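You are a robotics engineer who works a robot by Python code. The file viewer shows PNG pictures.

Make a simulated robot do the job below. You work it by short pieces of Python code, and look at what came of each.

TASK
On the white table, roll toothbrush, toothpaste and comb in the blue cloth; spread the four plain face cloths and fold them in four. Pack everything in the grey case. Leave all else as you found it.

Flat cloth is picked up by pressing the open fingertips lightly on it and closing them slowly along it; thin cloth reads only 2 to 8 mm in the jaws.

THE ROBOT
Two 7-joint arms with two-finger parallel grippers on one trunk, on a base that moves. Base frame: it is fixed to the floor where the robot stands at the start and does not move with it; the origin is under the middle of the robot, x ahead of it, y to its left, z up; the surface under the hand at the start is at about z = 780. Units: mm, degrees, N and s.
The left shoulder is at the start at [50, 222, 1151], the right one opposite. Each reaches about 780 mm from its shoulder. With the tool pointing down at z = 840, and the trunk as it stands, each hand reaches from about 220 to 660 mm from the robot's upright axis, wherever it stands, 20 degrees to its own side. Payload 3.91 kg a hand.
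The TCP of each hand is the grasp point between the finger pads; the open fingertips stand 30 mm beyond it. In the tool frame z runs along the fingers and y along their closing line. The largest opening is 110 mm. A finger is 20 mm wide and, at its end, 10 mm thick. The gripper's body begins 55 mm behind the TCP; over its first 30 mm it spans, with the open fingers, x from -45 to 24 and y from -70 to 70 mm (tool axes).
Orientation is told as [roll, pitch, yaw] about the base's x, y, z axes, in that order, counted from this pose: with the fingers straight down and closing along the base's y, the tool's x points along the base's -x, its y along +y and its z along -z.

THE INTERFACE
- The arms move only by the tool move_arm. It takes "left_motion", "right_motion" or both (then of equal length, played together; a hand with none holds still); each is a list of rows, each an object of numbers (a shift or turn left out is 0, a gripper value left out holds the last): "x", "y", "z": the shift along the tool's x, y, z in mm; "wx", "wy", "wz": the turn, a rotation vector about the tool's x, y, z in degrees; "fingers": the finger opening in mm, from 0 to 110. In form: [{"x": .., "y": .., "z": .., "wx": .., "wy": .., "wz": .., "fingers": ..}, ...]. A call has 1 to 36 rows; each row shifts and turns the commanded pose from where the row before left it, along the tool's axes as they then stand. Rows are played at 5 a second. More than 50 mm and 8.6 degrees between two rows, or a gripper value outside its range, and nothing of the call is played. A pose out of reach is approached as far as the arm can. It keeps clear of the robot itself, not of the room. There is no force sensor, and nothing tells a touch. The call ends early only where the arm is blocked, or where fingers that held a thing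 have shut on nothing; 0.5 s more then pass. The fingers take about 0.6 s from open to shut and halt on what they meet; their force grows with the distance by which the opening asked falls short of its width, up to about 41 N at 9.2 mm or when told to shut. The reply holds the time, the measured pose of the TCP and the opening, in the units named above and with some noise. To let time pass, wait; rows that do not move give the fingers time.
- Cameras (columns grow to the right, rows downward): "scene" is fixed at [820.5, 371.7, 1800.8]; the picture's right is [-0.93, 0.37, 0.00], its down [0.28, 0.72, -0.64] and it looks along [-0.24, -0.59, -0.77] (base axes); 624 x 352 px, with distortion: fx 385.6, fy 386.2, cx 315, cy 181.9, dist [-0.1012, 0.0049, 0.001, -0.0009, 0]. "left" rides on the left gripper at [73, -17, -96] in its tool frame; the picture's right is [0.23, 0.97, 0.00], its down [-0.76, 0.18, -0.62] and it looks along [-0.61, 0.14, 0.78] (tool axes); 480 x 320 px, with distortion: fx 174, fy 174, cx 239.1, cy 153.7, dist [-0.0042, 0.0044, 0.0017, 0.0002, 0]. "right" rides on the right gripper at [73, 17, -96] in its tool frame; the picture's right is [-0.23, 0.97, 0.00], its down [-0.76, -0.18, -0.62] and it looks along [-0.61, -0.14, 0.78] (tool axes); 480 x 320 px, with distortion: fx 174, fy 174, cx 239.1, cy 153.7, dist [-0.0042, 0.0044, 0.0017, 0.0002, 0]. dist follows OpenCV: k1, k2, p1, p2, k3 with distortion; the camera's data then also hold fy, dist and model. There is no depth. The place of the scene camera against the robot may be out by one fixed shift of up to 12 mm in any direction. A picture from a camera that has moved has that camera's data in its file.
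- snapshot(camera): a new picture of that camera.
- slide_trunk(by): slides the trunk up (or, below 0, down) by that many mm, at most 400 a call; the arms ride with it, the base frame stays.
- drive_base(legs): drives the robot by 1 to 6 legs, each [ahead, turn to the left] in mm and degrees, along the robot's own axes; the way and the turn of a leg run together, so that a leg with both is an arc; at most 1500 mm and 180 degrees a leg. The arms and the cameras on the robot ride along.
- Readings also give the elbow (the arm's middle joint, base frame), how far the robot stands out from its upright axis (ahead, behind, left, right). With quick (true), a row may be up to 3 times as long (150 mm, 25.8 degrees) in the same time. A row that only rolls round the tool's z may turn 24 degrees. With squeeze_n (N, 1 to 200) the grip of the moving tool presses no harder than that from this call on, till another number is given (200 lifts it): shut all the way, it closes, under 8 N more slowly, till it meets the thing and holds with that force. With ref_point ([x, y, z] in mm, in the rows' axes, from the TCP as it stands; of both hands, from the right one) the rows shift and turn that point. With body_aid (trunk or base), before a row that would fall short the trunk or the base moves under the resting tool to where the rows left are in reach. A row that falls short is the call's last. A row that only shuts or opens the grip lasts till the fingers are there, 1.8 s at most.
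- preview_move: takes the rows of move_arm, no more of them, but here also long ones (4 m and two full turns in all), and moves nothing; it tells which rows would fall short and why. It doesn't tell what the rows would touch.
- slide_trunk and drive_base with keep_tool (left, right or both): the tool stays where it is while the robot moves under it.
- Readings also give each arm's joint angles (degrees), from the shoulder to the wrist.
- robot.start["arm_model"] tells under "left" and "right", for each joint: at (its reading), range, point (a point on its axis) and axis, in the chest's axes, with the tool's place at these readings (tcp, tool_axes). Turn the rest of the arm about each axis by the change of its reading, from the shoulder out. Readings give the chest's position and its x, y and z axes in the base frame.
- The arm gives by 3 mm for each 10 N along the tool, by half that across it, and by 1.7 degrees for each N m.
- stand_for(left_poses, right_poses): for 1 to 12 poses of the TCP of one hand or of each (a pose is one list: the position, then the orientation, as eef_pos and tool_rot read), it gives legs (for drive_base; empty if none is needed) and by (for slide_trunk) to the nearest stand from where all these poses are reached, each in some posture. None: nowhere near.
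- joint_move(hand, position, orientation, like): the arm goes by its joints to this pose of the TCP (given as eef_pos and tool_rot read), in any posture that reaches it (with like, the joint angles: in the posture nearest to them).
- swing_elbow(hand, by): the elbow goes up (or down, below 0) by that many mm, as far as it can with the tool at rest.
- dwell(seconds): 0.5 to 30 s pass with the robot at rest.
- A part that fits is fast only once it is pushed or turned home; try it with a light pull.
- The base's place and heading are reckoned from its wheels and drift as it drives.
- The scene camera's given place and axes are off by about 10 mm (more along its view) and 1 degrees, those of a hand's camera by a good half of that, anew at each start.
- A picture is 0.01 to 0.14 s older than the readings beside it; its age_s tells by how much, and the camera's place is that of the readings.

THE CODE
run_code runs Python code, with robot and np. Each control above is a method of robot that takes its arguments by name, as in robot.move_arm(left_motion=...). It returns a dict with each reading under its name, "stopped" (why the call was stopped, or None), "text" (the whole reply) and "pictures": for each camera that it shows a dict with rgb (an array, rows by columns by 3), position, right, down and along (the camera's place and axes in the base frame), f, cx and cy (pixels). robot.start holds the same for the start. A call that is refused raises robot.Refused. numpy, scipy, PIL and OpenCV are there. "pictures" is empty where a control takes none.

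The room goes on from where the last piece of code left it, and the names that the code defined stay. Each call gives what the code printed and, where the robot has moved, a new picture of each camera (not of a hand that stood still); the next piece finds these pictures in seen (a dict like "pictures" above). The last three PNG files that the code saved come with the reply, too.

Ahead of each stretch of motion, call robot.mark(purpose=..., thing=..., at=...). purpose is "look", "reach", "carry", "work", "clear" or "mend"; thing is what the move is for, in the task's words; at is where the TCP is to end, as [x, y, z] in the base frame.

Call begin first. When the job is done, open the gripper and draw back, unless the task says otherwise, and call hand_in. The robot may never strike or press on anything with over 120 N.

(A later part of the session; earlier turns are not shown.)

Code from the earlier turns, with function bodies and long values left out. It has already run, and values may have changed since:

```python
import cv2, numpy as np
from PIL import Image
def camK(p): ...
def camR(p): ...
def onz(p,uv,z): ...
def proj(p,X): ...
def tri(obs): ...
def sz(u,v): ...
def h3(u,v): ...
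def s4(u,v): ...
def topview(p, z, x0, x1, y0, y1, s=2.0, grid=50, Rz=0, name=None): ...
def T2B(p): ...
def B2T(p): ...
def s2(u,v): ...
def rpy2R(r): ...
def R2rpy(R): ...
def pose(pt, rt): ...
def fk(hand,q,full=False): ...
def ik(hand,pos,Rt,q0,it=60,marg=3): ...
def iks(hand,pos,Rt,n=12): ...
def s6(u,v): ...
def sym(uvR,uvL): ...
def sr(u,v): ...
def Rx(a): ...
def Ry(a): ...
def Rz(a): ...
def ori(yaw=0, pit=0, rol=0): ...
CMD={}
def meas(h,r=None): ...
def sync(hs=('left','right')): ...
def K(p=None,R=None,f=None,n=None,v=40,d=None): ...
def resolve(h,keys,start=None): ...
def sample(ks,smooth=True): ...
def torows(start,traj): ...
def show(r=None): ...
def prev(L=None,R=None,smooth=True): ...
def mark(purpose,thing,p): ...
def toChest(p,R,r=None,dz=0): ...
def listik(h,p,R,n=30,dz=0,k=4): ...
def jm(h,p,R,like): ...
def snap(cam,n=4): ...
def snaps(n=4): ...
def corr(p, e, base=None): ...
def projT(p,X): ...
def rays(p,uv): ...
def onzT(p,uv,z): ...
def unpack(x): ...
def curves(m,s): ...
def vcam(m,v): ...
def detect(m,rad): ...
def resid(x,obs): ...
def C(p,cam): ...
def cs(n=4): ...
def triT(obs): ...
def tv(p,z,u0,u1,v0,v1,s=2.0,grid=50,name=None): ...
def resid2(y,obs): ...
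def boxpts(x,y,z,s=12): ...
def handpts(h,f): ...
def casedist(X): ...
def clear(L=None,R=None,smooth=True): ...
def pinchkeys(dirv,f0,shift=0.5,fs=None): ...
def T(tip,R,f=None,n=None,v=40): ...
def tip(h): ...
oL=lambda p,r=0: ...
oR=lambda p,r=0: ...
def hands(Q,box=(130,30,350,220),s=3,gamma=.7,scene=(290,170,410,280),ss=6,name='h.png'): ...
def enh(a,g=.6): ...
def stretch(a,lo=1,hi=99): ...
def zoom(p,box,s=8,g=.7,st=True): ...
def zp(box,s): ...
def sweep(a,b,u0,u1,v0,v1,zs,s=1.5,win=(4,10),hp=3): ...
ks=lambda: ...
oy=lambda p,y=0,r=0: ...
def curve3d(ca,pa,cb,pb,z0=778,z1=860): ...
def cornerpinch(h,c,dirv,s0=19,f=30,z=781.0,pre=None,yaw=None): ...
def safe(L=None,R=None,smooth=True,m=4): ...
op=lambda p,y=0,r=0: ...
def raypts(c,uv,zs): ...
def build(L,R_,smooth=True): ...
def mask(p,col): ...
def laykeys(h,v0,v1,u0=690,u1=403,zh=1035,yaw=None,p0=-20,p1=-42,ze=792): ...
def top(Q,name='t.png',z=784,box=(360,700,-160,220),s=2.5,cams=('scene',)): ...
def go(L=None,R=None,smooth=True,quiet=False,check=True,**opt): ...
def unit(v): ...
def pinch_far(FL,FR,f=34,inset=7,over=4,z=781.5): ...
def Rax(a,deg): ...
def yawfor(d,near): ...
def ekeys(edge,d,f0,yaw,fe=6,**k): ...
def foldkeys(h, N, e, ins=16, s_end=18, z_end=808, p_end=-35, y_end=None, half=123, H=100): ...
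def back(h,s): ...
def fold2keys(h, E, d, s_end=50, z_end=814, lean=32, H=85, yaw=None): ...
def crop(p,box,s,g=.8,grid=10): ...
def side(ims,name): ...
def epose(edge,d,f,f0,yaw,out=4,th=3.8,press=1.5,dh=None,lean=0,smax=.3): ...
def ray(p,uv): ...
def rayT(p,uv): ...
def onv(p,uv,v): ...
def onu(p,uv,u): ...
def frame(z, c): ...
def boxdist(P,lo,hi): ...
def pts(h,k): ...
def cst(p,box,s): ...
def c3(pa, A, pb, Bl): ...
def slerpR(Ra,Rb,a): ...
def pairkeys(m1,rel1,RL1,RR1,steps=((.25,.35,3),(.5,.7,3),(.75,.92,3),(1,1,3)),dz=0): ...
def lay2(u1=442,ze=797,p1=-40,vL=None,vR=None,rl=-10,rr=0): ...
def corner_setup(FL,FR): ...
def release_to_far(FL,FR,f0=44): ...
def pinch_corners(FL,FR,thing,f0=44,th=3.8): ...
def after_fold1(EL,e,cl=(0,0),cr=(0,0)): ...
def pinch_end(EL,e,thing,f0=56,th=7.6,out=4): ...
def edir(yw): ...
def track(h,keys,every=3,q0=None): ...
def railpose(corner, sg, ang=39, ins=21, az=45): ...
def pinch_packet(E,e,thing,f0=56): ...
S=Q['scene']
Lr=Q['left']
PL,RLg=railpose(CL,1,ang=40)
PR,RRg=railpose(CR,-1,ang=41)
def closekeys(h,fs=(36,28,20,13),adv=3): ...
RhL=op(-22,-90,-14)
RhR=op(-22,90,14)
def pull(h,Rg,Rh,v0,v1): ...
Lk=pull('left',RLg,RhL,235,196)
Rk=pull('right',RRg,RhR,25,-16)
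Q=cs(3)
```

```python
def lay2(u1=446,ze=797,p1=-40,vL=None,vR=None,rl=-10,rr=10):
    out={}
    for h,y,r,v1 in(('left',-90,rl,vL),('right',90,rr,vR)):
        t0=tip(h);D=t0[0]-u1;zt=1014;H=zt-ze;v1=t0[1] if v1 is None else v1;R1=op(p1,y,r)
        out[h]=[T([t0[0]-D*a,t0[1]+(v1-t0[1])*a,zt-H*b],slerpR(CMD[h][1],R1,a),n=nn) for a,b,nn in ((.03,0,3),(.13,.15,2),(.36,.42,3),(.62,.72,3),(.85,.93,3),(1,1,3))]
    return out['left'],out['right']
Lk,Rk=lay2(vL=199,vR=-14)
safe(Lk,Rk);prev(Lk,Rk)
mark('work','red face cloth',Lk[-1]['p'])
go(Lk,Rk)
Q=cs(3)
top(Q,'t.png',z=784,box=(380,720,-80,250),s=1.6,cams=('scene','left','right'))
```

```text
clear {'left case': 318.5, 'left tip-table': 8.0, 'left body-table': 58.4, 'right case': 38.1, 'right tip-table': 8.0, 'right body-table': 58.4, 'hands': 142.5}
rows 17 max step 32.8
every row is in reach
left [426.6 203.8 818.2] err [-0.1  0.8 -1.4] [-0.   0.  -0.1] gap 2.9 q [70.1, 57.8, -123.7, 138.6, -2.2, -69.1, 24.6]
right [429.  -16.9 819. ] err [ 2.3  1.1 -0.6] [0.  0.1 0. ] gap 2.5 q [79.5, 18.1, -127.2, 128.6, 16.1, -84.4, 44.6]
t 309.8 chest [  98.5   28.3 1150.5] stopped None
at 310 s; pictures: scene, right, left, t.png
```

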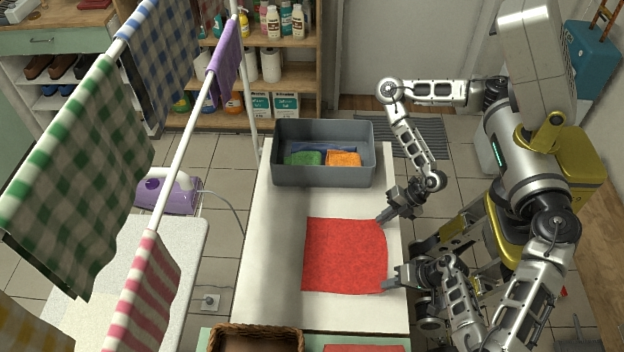

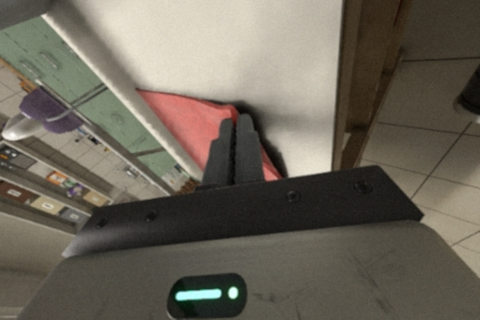

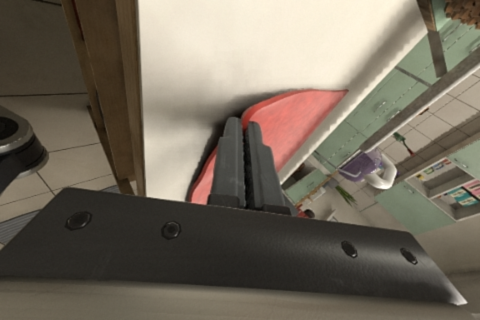

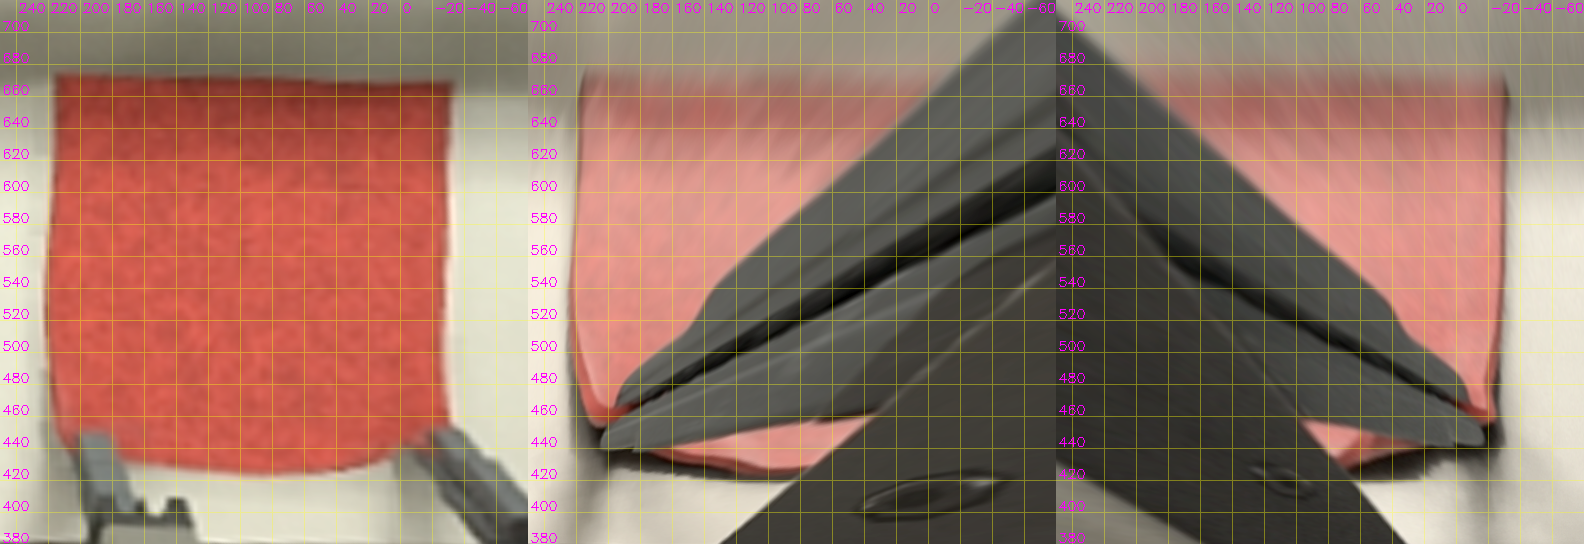

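```python
FL=np.array([673,216.]);FR=np.array([668,-32.])
Lk,Rk=release_to_far(FL,FR)
e,n,dL,dR,yL,yR=corner_setup(FL,FR)
_,dnL,cL=ekeys(FL,dL,44,yL);_,dnR,cR=ekeys(FR,dR,44,yR)
safe(Lk,Rk);prev(Lk+[dnL]+cL,Rk+[dnR]+cR)
mark('clear','red face cloth',Lk[2]['p'])
go(Lk[:3],Rk[:3],quiet=True)
Qa=cs(3)
mark('reach','red face cloth',dnL['p'])
go(Lk[3:],Rk[3:])
Q=cs(4)
top(Qa,'t.png',z=784,box=(380,720,-80,250),s=1.6,cams=('scene','left','right'))
Image.fromarray(enh(np.hstack([tv(Q['left'],784,620,710,160,260,6,10),tv(Q['right'],784,620,710,-80,20,6,10)]),.8)).save('u.png')
```

```text
clear {'left case': 301.3, 'left tip-table': 5.2, 'left body-table': 63.1, 'right case': 68.9, 'right tip-table': 5.2, 'right body-table': 63.1, 'hands': 107.5}
rows 28 max step 39.0
every row is in reach
left [661.  206.3 833.7] err [-0.3  1.5 -1.2] [ 0.   0.3 -0.3] gap 44.3 q [80.5, 23.4, -99.8, 55.4, 94.1, -74.9, -14.4]
right [658.2 -19.6 834.9] err [1.4 0.7 0. ] [-0.  -0.1 -0.3] gap 43.6 q [78.9, 3.1, -97.6, 42.6, 92.0, -76.5, -4.3]
t 314.5 chest [  98.4   28.4 1153.1] stopped None
at 315 s; pictures: scene, right, left, t.png, u.png
```

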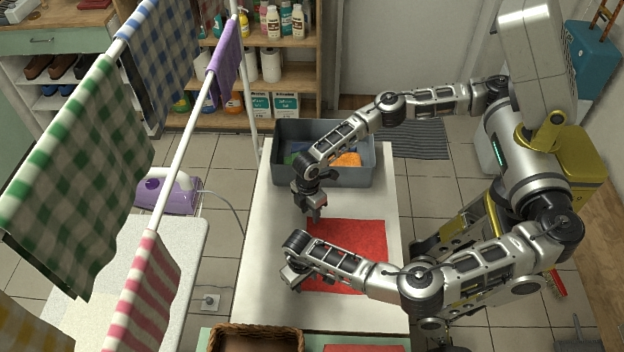

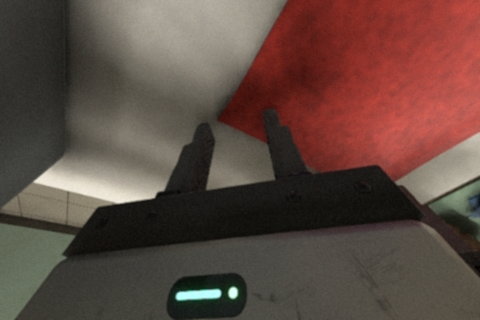

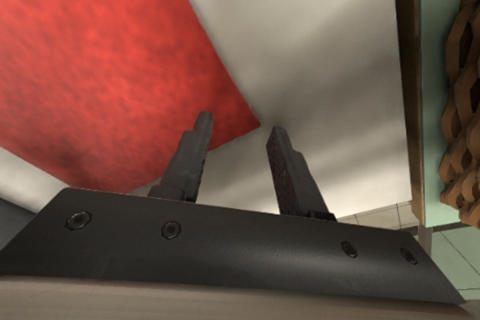

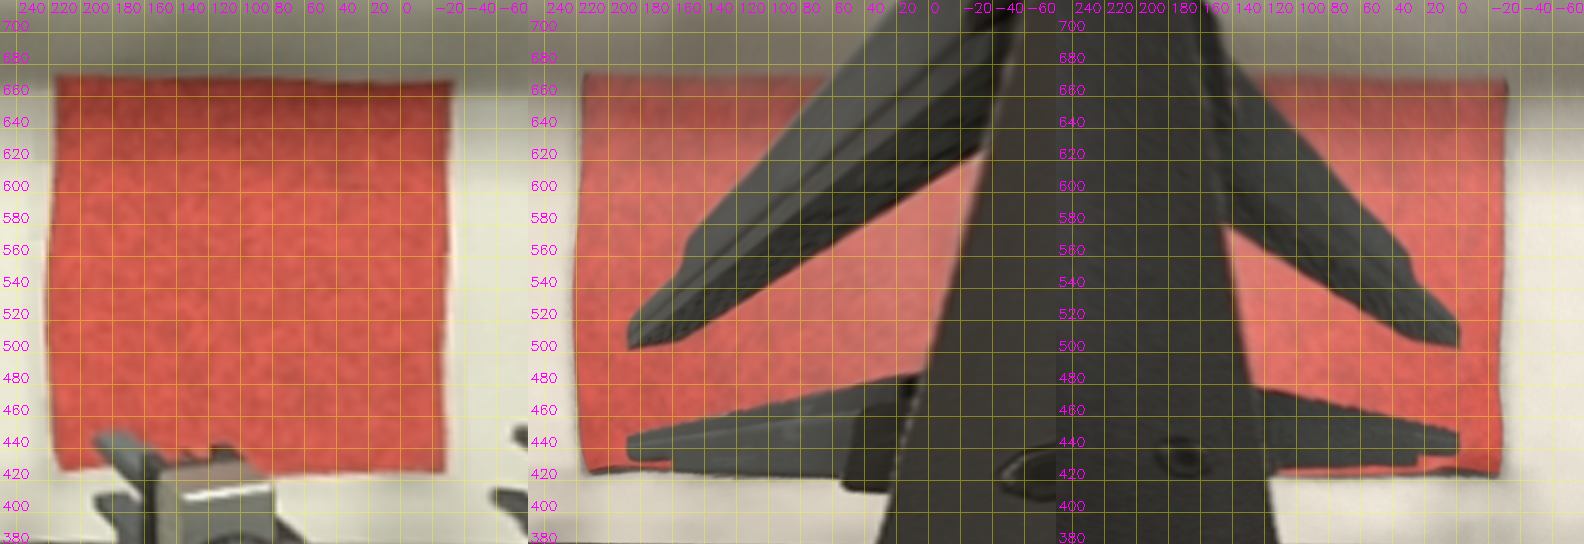

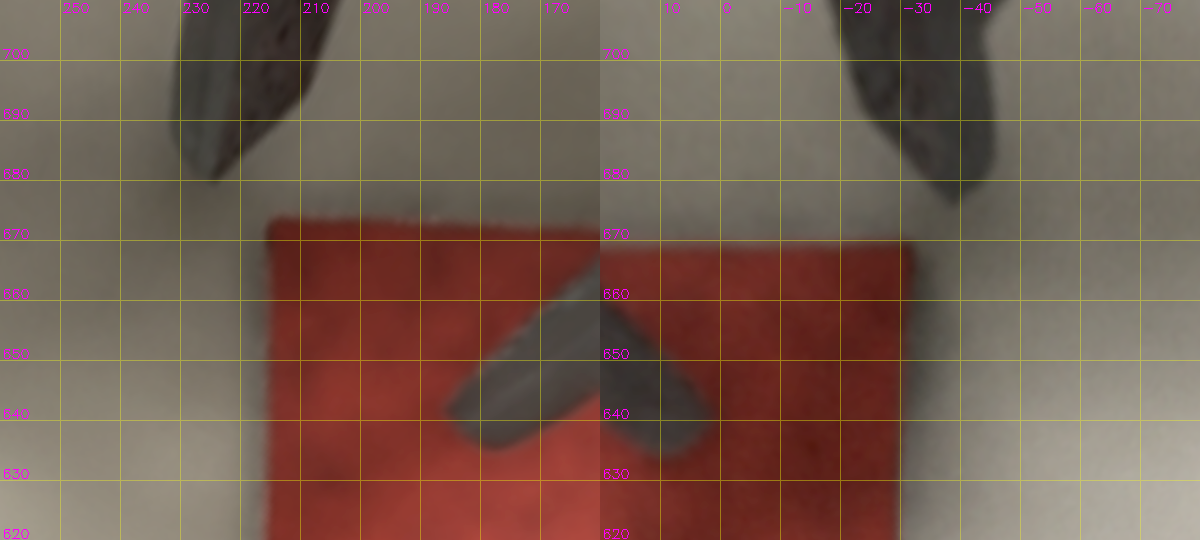

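```python
pinch_corners([673.7,215.5],[669.7,-32.3],'red face cloth')
Q=cs(4)
hands(Q,box=(150,50,330,200),s=4,name='h.png',scene=(280,190,400,300))
```

```text
clear {'left case': 298.9, 'left tip-table': -1.0, 'left body-table': 82.3, 'right case': 61.8, 'right tip-table': -1.0, 'right body-table': 82.3, 'hands': 109.4}
left [662.6 204.1 812.4] err [ 0.5 -0.1  1.5] [-0.  -0.3 -0.1] gap 44.3 q [78.0, 21.9, -99.7, 52.5, 93.0, -72.6, -14.9]
right [658.4 -21.6 812.5] err [-0.  -0.9  1.6] [ 0.1 -0.2 -0.1] gap 43.6 q [76.3, 1.6, -97.6, 38.8, 91.0, -74.6, -6.9]
t 315.5 chest [  97.8   28.3 1153.3] stopped None
left [650.4 192.  812.9] err [ 0.1 -0.9  1.4] [-0.2 -0.5  0.3] gap 4.3 q [76.8, 22.2, -97.4, 52.7, 96.2, -74.5, -15.9]
right [647.4  -9.3 812.9] err [ 0.3 -0.4  1.4] [ 0.  -0.2  0. ] gap 2.9 q [75.2, 1.3, -94.9, 38.0, 93.6, -76.2, -8.8]
t 318.0 chest [  97.9   28.2 1153.1] stopped None
at 318 s; pictures: scene, right, left, h.png
```

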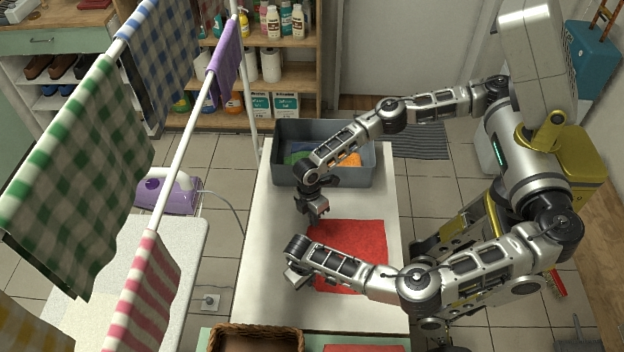

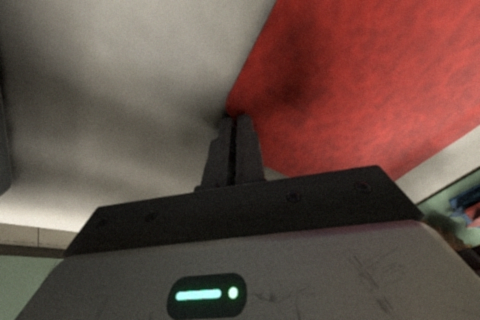

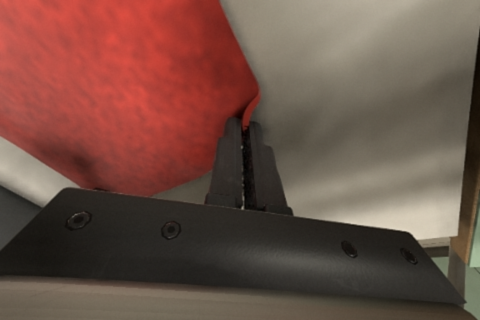

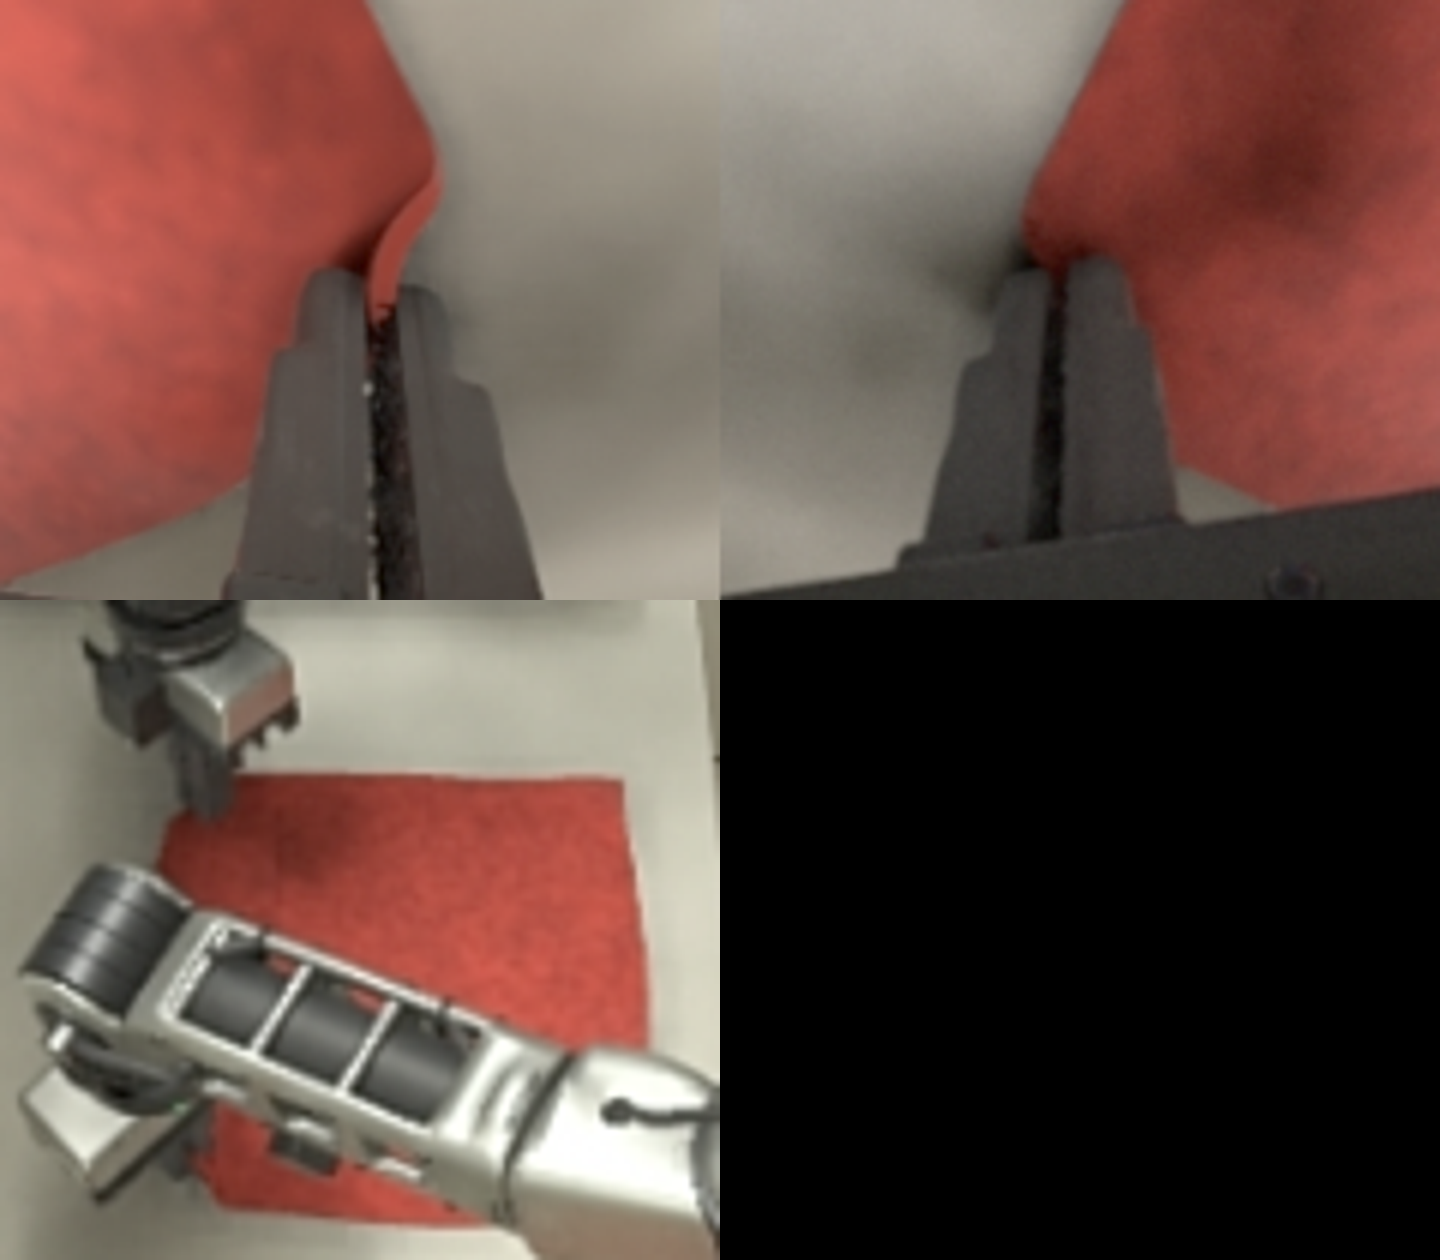

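```python
NL=np.array([425.5,217.]);NR=np.array([423,-28.]);e=unit(NL-NR)
Lk=[K(d=[0,0,10],n=1)]+foldkeys('left',NL,e,ins=23,s_end=36,z_end=803,H=96)
Rk=[K(d=[0,0,10],n=1)]+foldkeys('right',NR,e,ins=15,s_end=33,z_end=803,H=96)
safe(Lk,Rk);prev(Lk,Rk)
mark('work','red face cloth',Lk[-1]['p'])
go(Lk,Rk)
Q=cs(4)
top(Q,'t.png',z=785,box=(380,600,-80,250),s=1.6,cams=('scene','left','right'))
hands(Q,box=(120,40,360,200),s=3,name='h.png',scene=(310,190,420,300))
```

```text
clear {'left case': 294.1, 'left tip-table': 10.0, 'left body-table': 66.5, 'right case': 69.7, 'right tip-table': 10.1, 'right body-table': 73.0, 'hands': 91.4}
rows 12 max step 33.0
every row is in reach
left [444.2 192.  826.6] err [ 0.1 -1.8 -1. ] [ 0.2 -0.5  0.4] gap 4.0 q [80.0, 46.3, -125.2, 136.0, 16.6, -77.6, 20.8]
right [439.3 -14.  827.2] err [ 0.4 -0.8 -0.4] [-0.1  0.   0.3] gap 2.9 q [85.6, 12.4, -124.9, 124.6, 33.9, -84.0, 38.0]
t 320.8 chest [  98.4   28.4 1150.8] stopped None
at 321 s; pictures: scene, right, left, t.png, h.png
```

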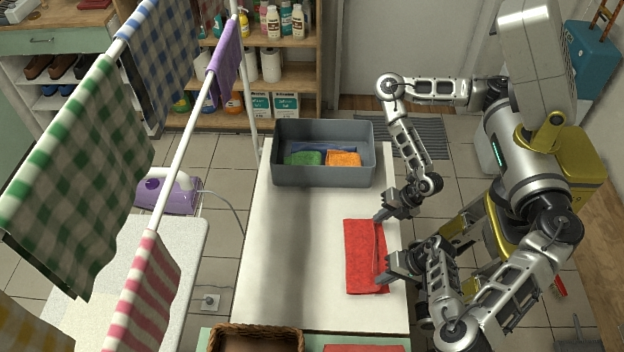

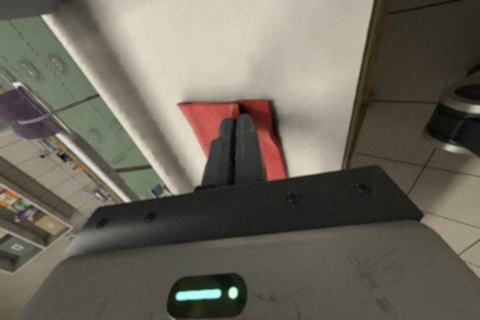

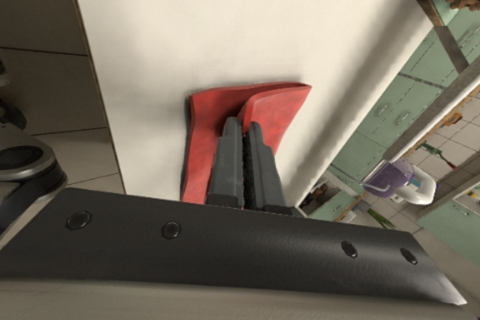

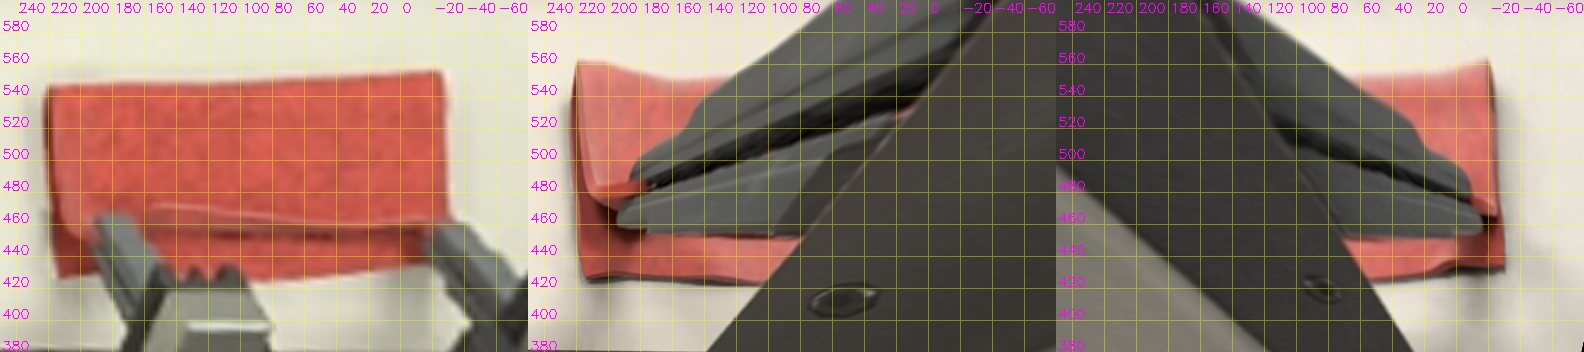

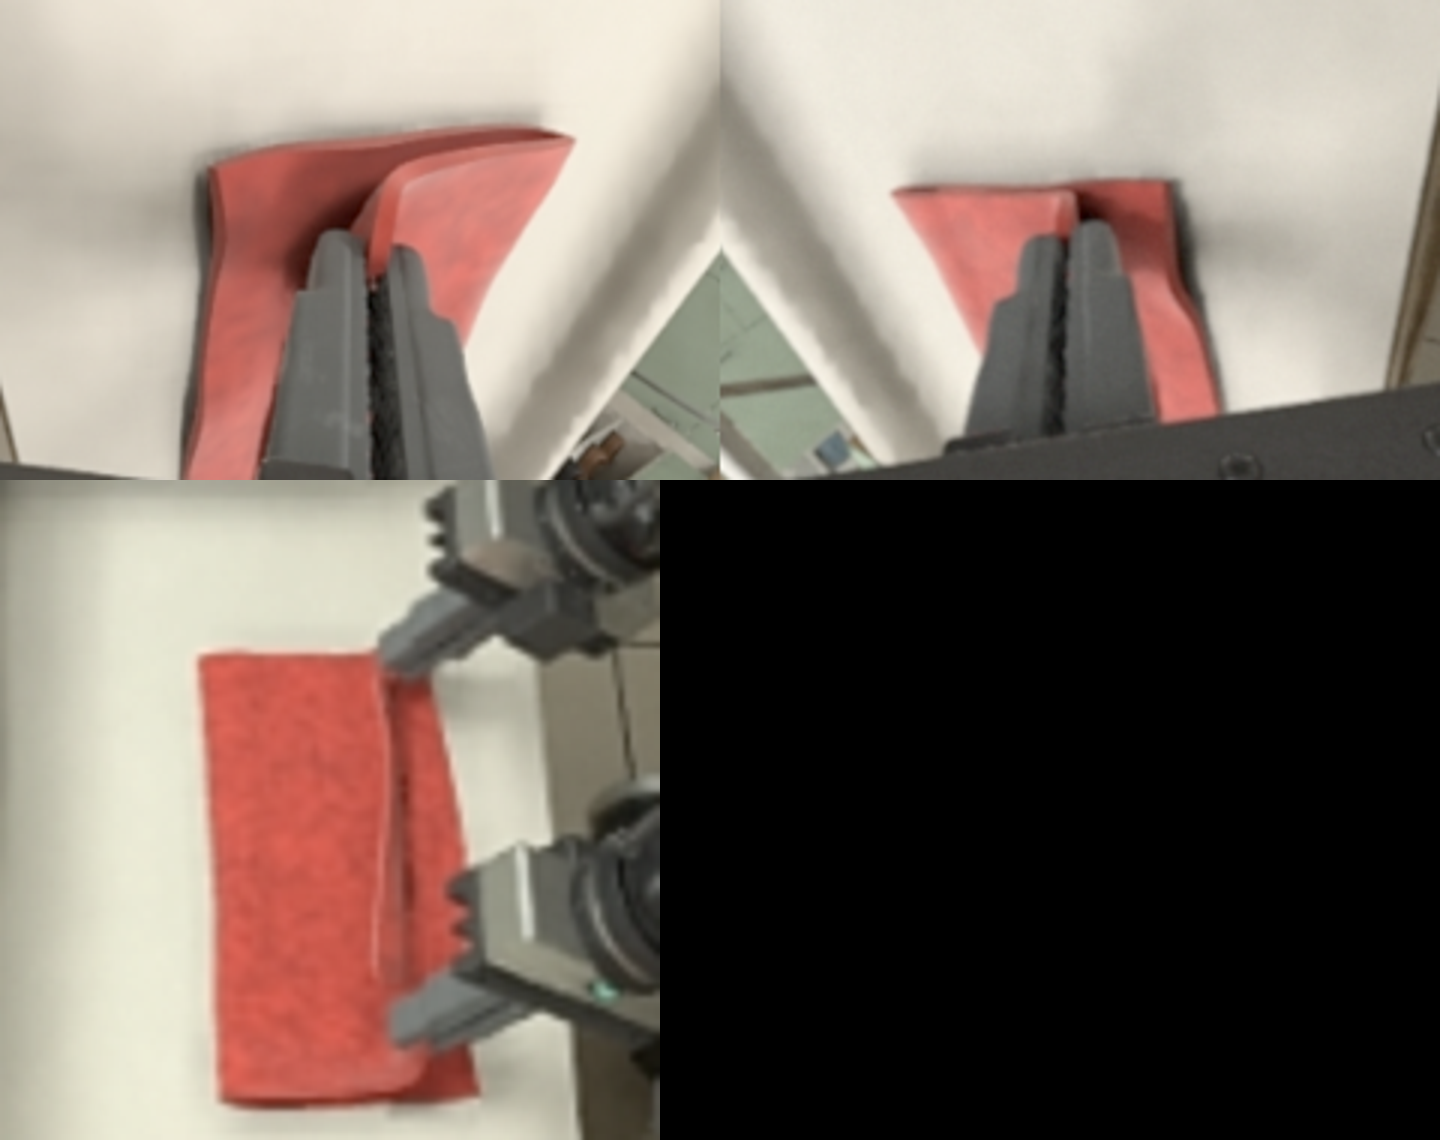

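```python
Q=cs(8)
side([crop(Q['scene'],(335,205,410,300),10,g=.9,grid=5)],'a.png')
for uv in ((372.5,280),(373,270),(374.5,255),(374.5,240)):
    print([onzT(Q['scene'],[uv],z)[0].round().tolist() for z in(790,805,820)])
```

```text
[[472.0, 181.0, 790.0], [474.0, 188.0, 805.0], [476.0, 195.0, 820.0]]
[[470.0, 150.0, 790.0], [472.0, 157.0, 805.0], [474.0, 165.0, 820.0]]
[[463.0, 102.0, 790.0], [465.0, 110.0, 805.0], [467.0, 118.0, 820.0]]
[[460.0, 51.0, 790.0], [462.0, 60.0, 805.0], [465.0, 69.0, 820.0]]
at 321 s; pictures: a.png
```

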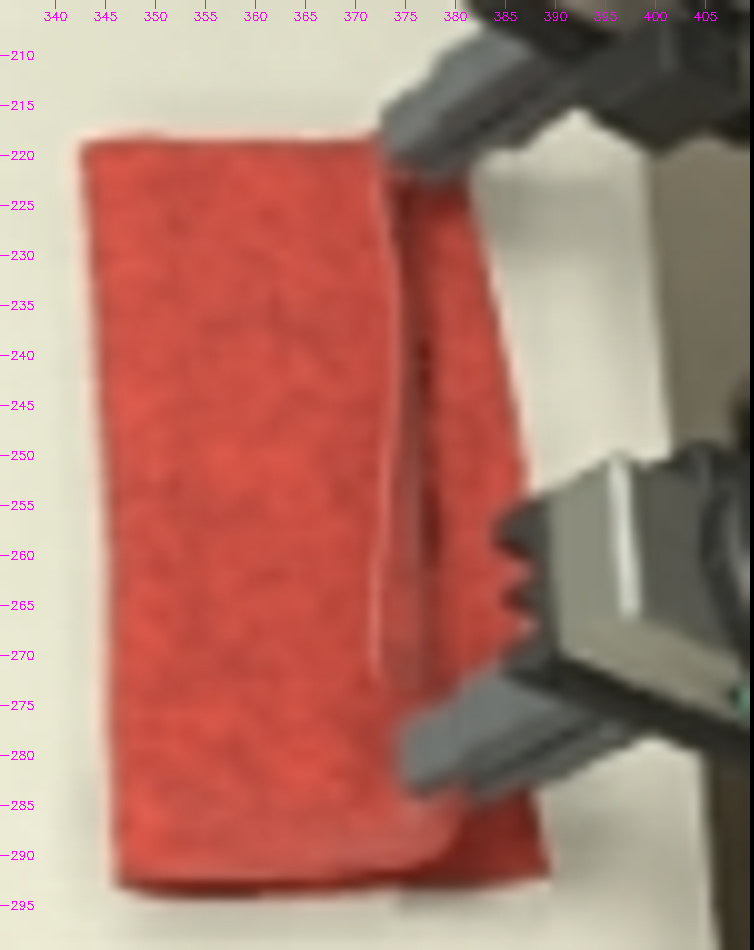

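```python
def after_fold1(EL,e,park=(478,-245,992)):
    yw=np.degrees(np.arctan2(-e[0],e[1]))
    hL,_,_=ekeys(EL,e,56,yw,th=7.6,out=5);hL['p']=hL['p']+[0,0,22];hL['n']=6
    tl=tip('left');tr_=tip('right')
    Lk=[K(d=[-3,-2,0],f=22,n=3),T(tl+[-22,6,8],op(-28,-90+yw),22,n=3),T(tl+[-16,8,52],op(-14,-62),36,n=4),hL]
    Rk=[K(d=[-3,2,0],f=22,n=3),T(tr_+[-22,-6,8],op(-28,90+yw),22,n=3),T(tr_+[-10,-20,80],op(-18,70),36,n=4),T(park,op(-12,20),56,n=7)]
    return Lk,Rk
e=edir(1.5)
Lk,Rk=after_fold1([487,220],e)
safe(Lk,Rk);prev(Lk,Rk)
mark('clear','red face cloth',Lk[-1]['p'])
go(Lk,Rk)
Q=cs(4)
top(Q,'t.png',z=787,box=(380,600,-80,250),s=1.6,cams=('scene','left','right'))
hands(Q,box=(40,0,480,260),s=2,name='h.png',scene=(310,190,420,300))
```

```text
clear {'left case': 298.8, 'left tip-table': 11.0, 'left body-table': 66.5, 'right case': 59.8, 'right tip-table': 11.0, 'right body-table': 73.0, 'hands': 113.1}
rows 19 max step 46.9
every row is in reach
left [488.1 199.  857.9] err [ 0.6 -1.  -1. ] [ 0.1 -0.1  0.3] gap 56.2 q [82.4, 50.4, -101.4, 113.7, 80.7, -70.6, 66.8]
right [ 472.2 -246.1 1021.6] err [ 0.4 -1.1  0.3] [0.2 0.  0.1] gap 56.5 q [107.5, 71.6, -96.9, 127.2, 90.6, -87.4, 35.0]
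t 325.1 chest [  98.5   28.4 1150.1] stopped None
at 325 s; pictures: scene, right, left, t.png, h.png
```

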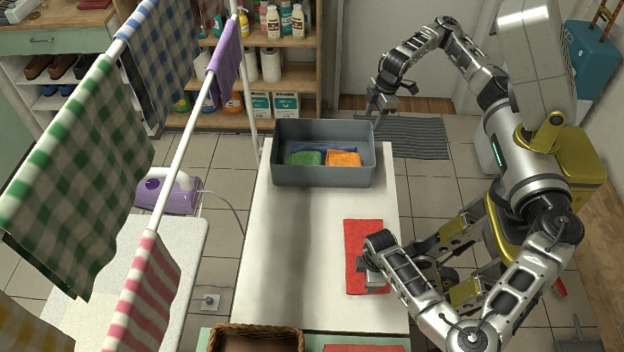

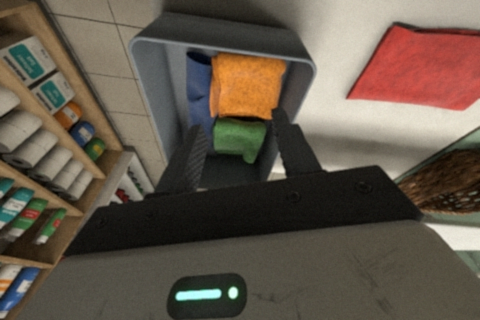

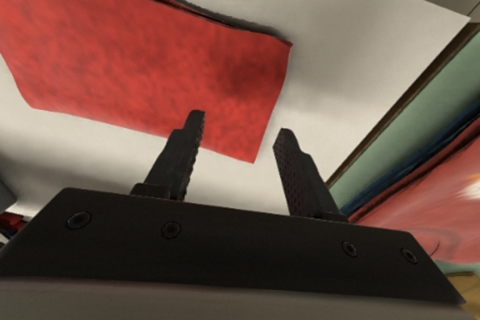

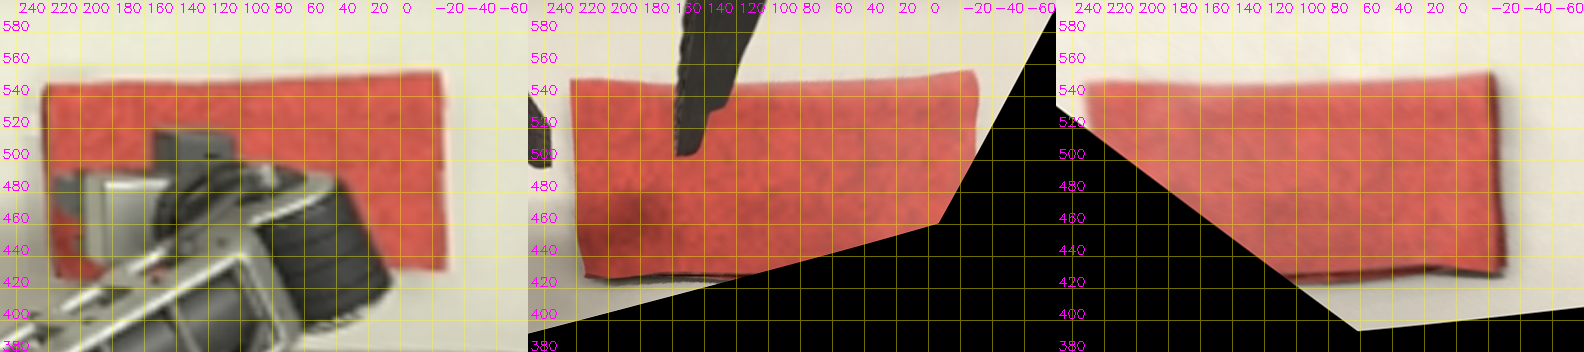

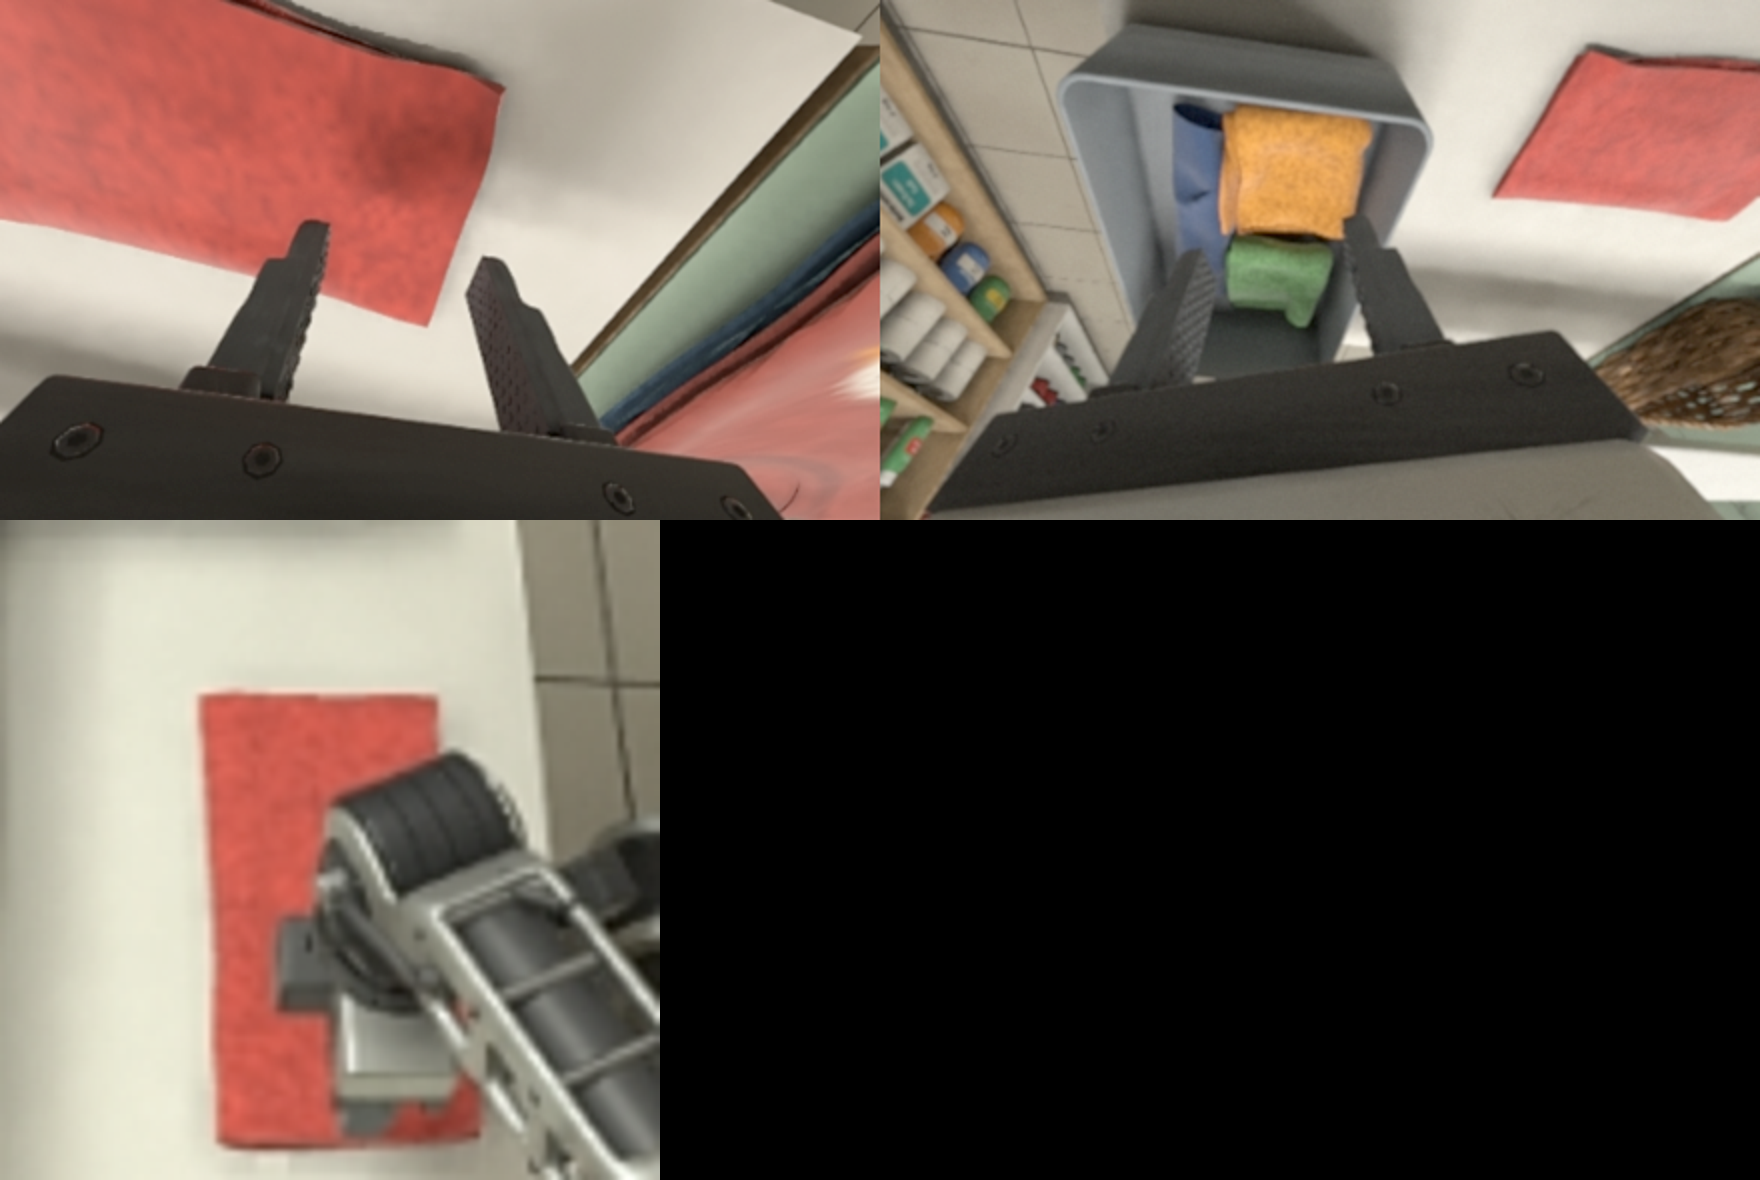

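```python
e=edir(1.3)
pinch_end([487,221.5],e,'red face cloth')
Q=cs(4)
top(Q,'t.png',z=787,box=(380,600,-80,250),s=1.6,cams=('scene','left','right'))
hands(Q,box=(130,30,350,200),s=3,name='h.png',scene=(310,190,420,300))
```

```text
clear {'left case': 300.6, 'left tip-table': -1.0, 'left body-table': 81.5, 'hands': 355.5}
left [487.1 200.8 814.1] err [-0.3  0.2  1.2] [-0.  -0.2 -0.1] gap 56.2 q [77.1, 49.0, -103.3, 110.2, 75.9, -66.0, 65.6]
right [ 472.2 -245.7 1021.4] err [ 0.5 -0.7  0.1] [-0.  -0.   0.2] gap 56.5 q [107.4, 71.3, -96.9, 127.2, 90.4, -87.5, 35.2]
t 326.2 chest [  98.3   28.2 1150.2] stopped None
left [487.7 182.1 816.5] err [-0.2 -1.2  3.3] [-0.1 -0.6 -0.1] gap 7.6 q [73.4, 52.2, -99.8, 110.1, 80.6, -56.7, 59.3]
right [ 471.7 -246.  1021.4] err [-0.  -1.   0.1] [-0.  -0.   0.2] gap 56.5 q [107.4, 71.4, -96.9, 127.3, 90.4, -87.5, 35.2]
t 328.8 chest [  98.    28.  1150.2] stopped None
at 329 s; pictures: scene, left, t.png, h.png
```

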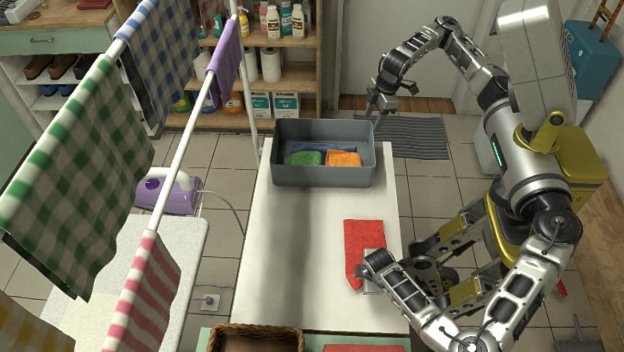

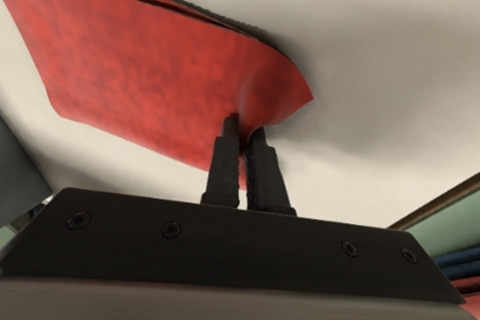

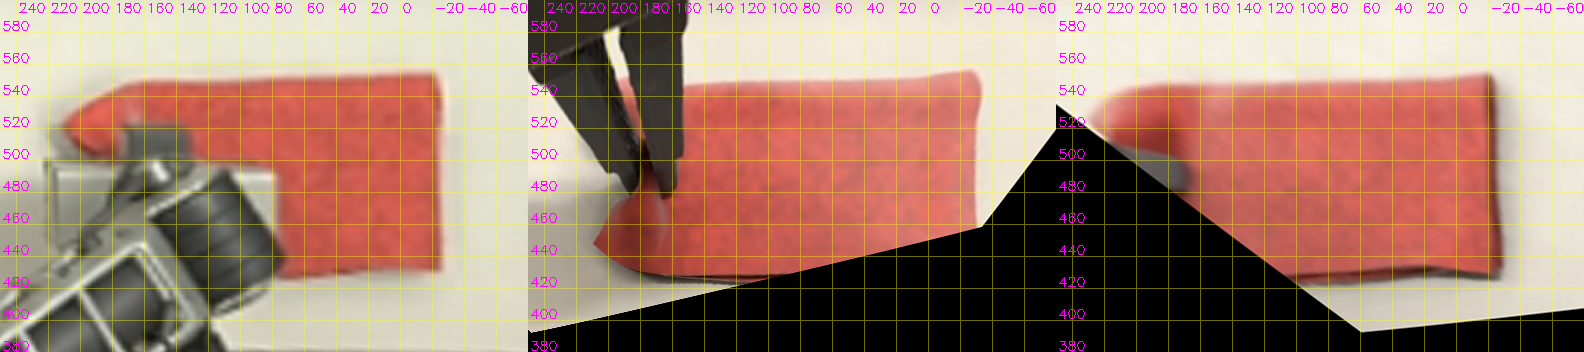

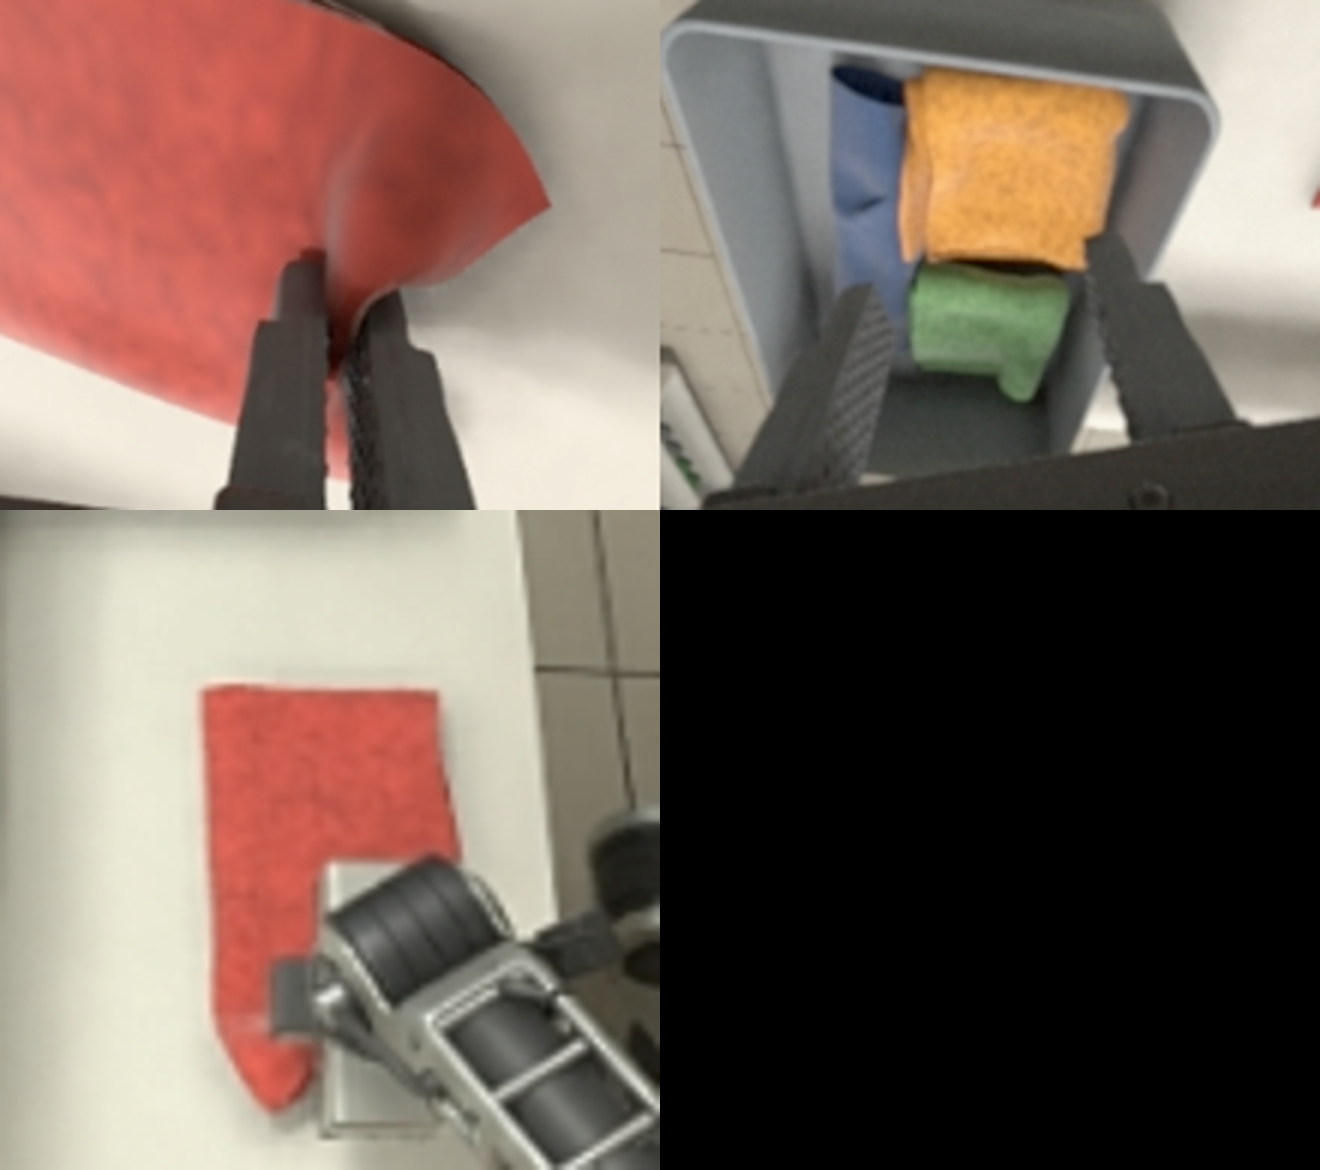

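```python
Lall=[K(d=[0,0,12],n=2)]+fold2keys('left',[492,-25],e,s_end=50,z_end=815,H=84,lean=30)
safe(Lall,None)
mark('work','red face cloth',Lall[-1]['p'])
go(Lall[:2],None)
Q=cs(4)
side([crop(Q['left'],(130,0,350,200),4,g=.7,grid=20),crop(Q['scene'],(330,230,410,310),8)],'a.png')
```

```text
clear {'left case': 59.4, 'left tip-table': 4.4, 'left body-table': 72.6, 'hands': 61.7}
left [487.4 159.  858.9] err [-0.8  0.3  0.7] [ 0.1 -0.5 -0.1] gap 7.6 q [81.2, 45.9, -100.3, 113.3, 80.6, -67.6, 70.0]
right [ 472.1 -245.6 1021.5] err [ 0.3 -0.6  0.2] [-0.1  0.   0.2] gap 56.5 q [107.4, 71.4, -96.9, 127.3, 90.3, -87.5, 35.2]
t 330.0 chest [  98.5   28.5 1150.6] stopped None
at 330 s; pictures: scene, left, a.png
```

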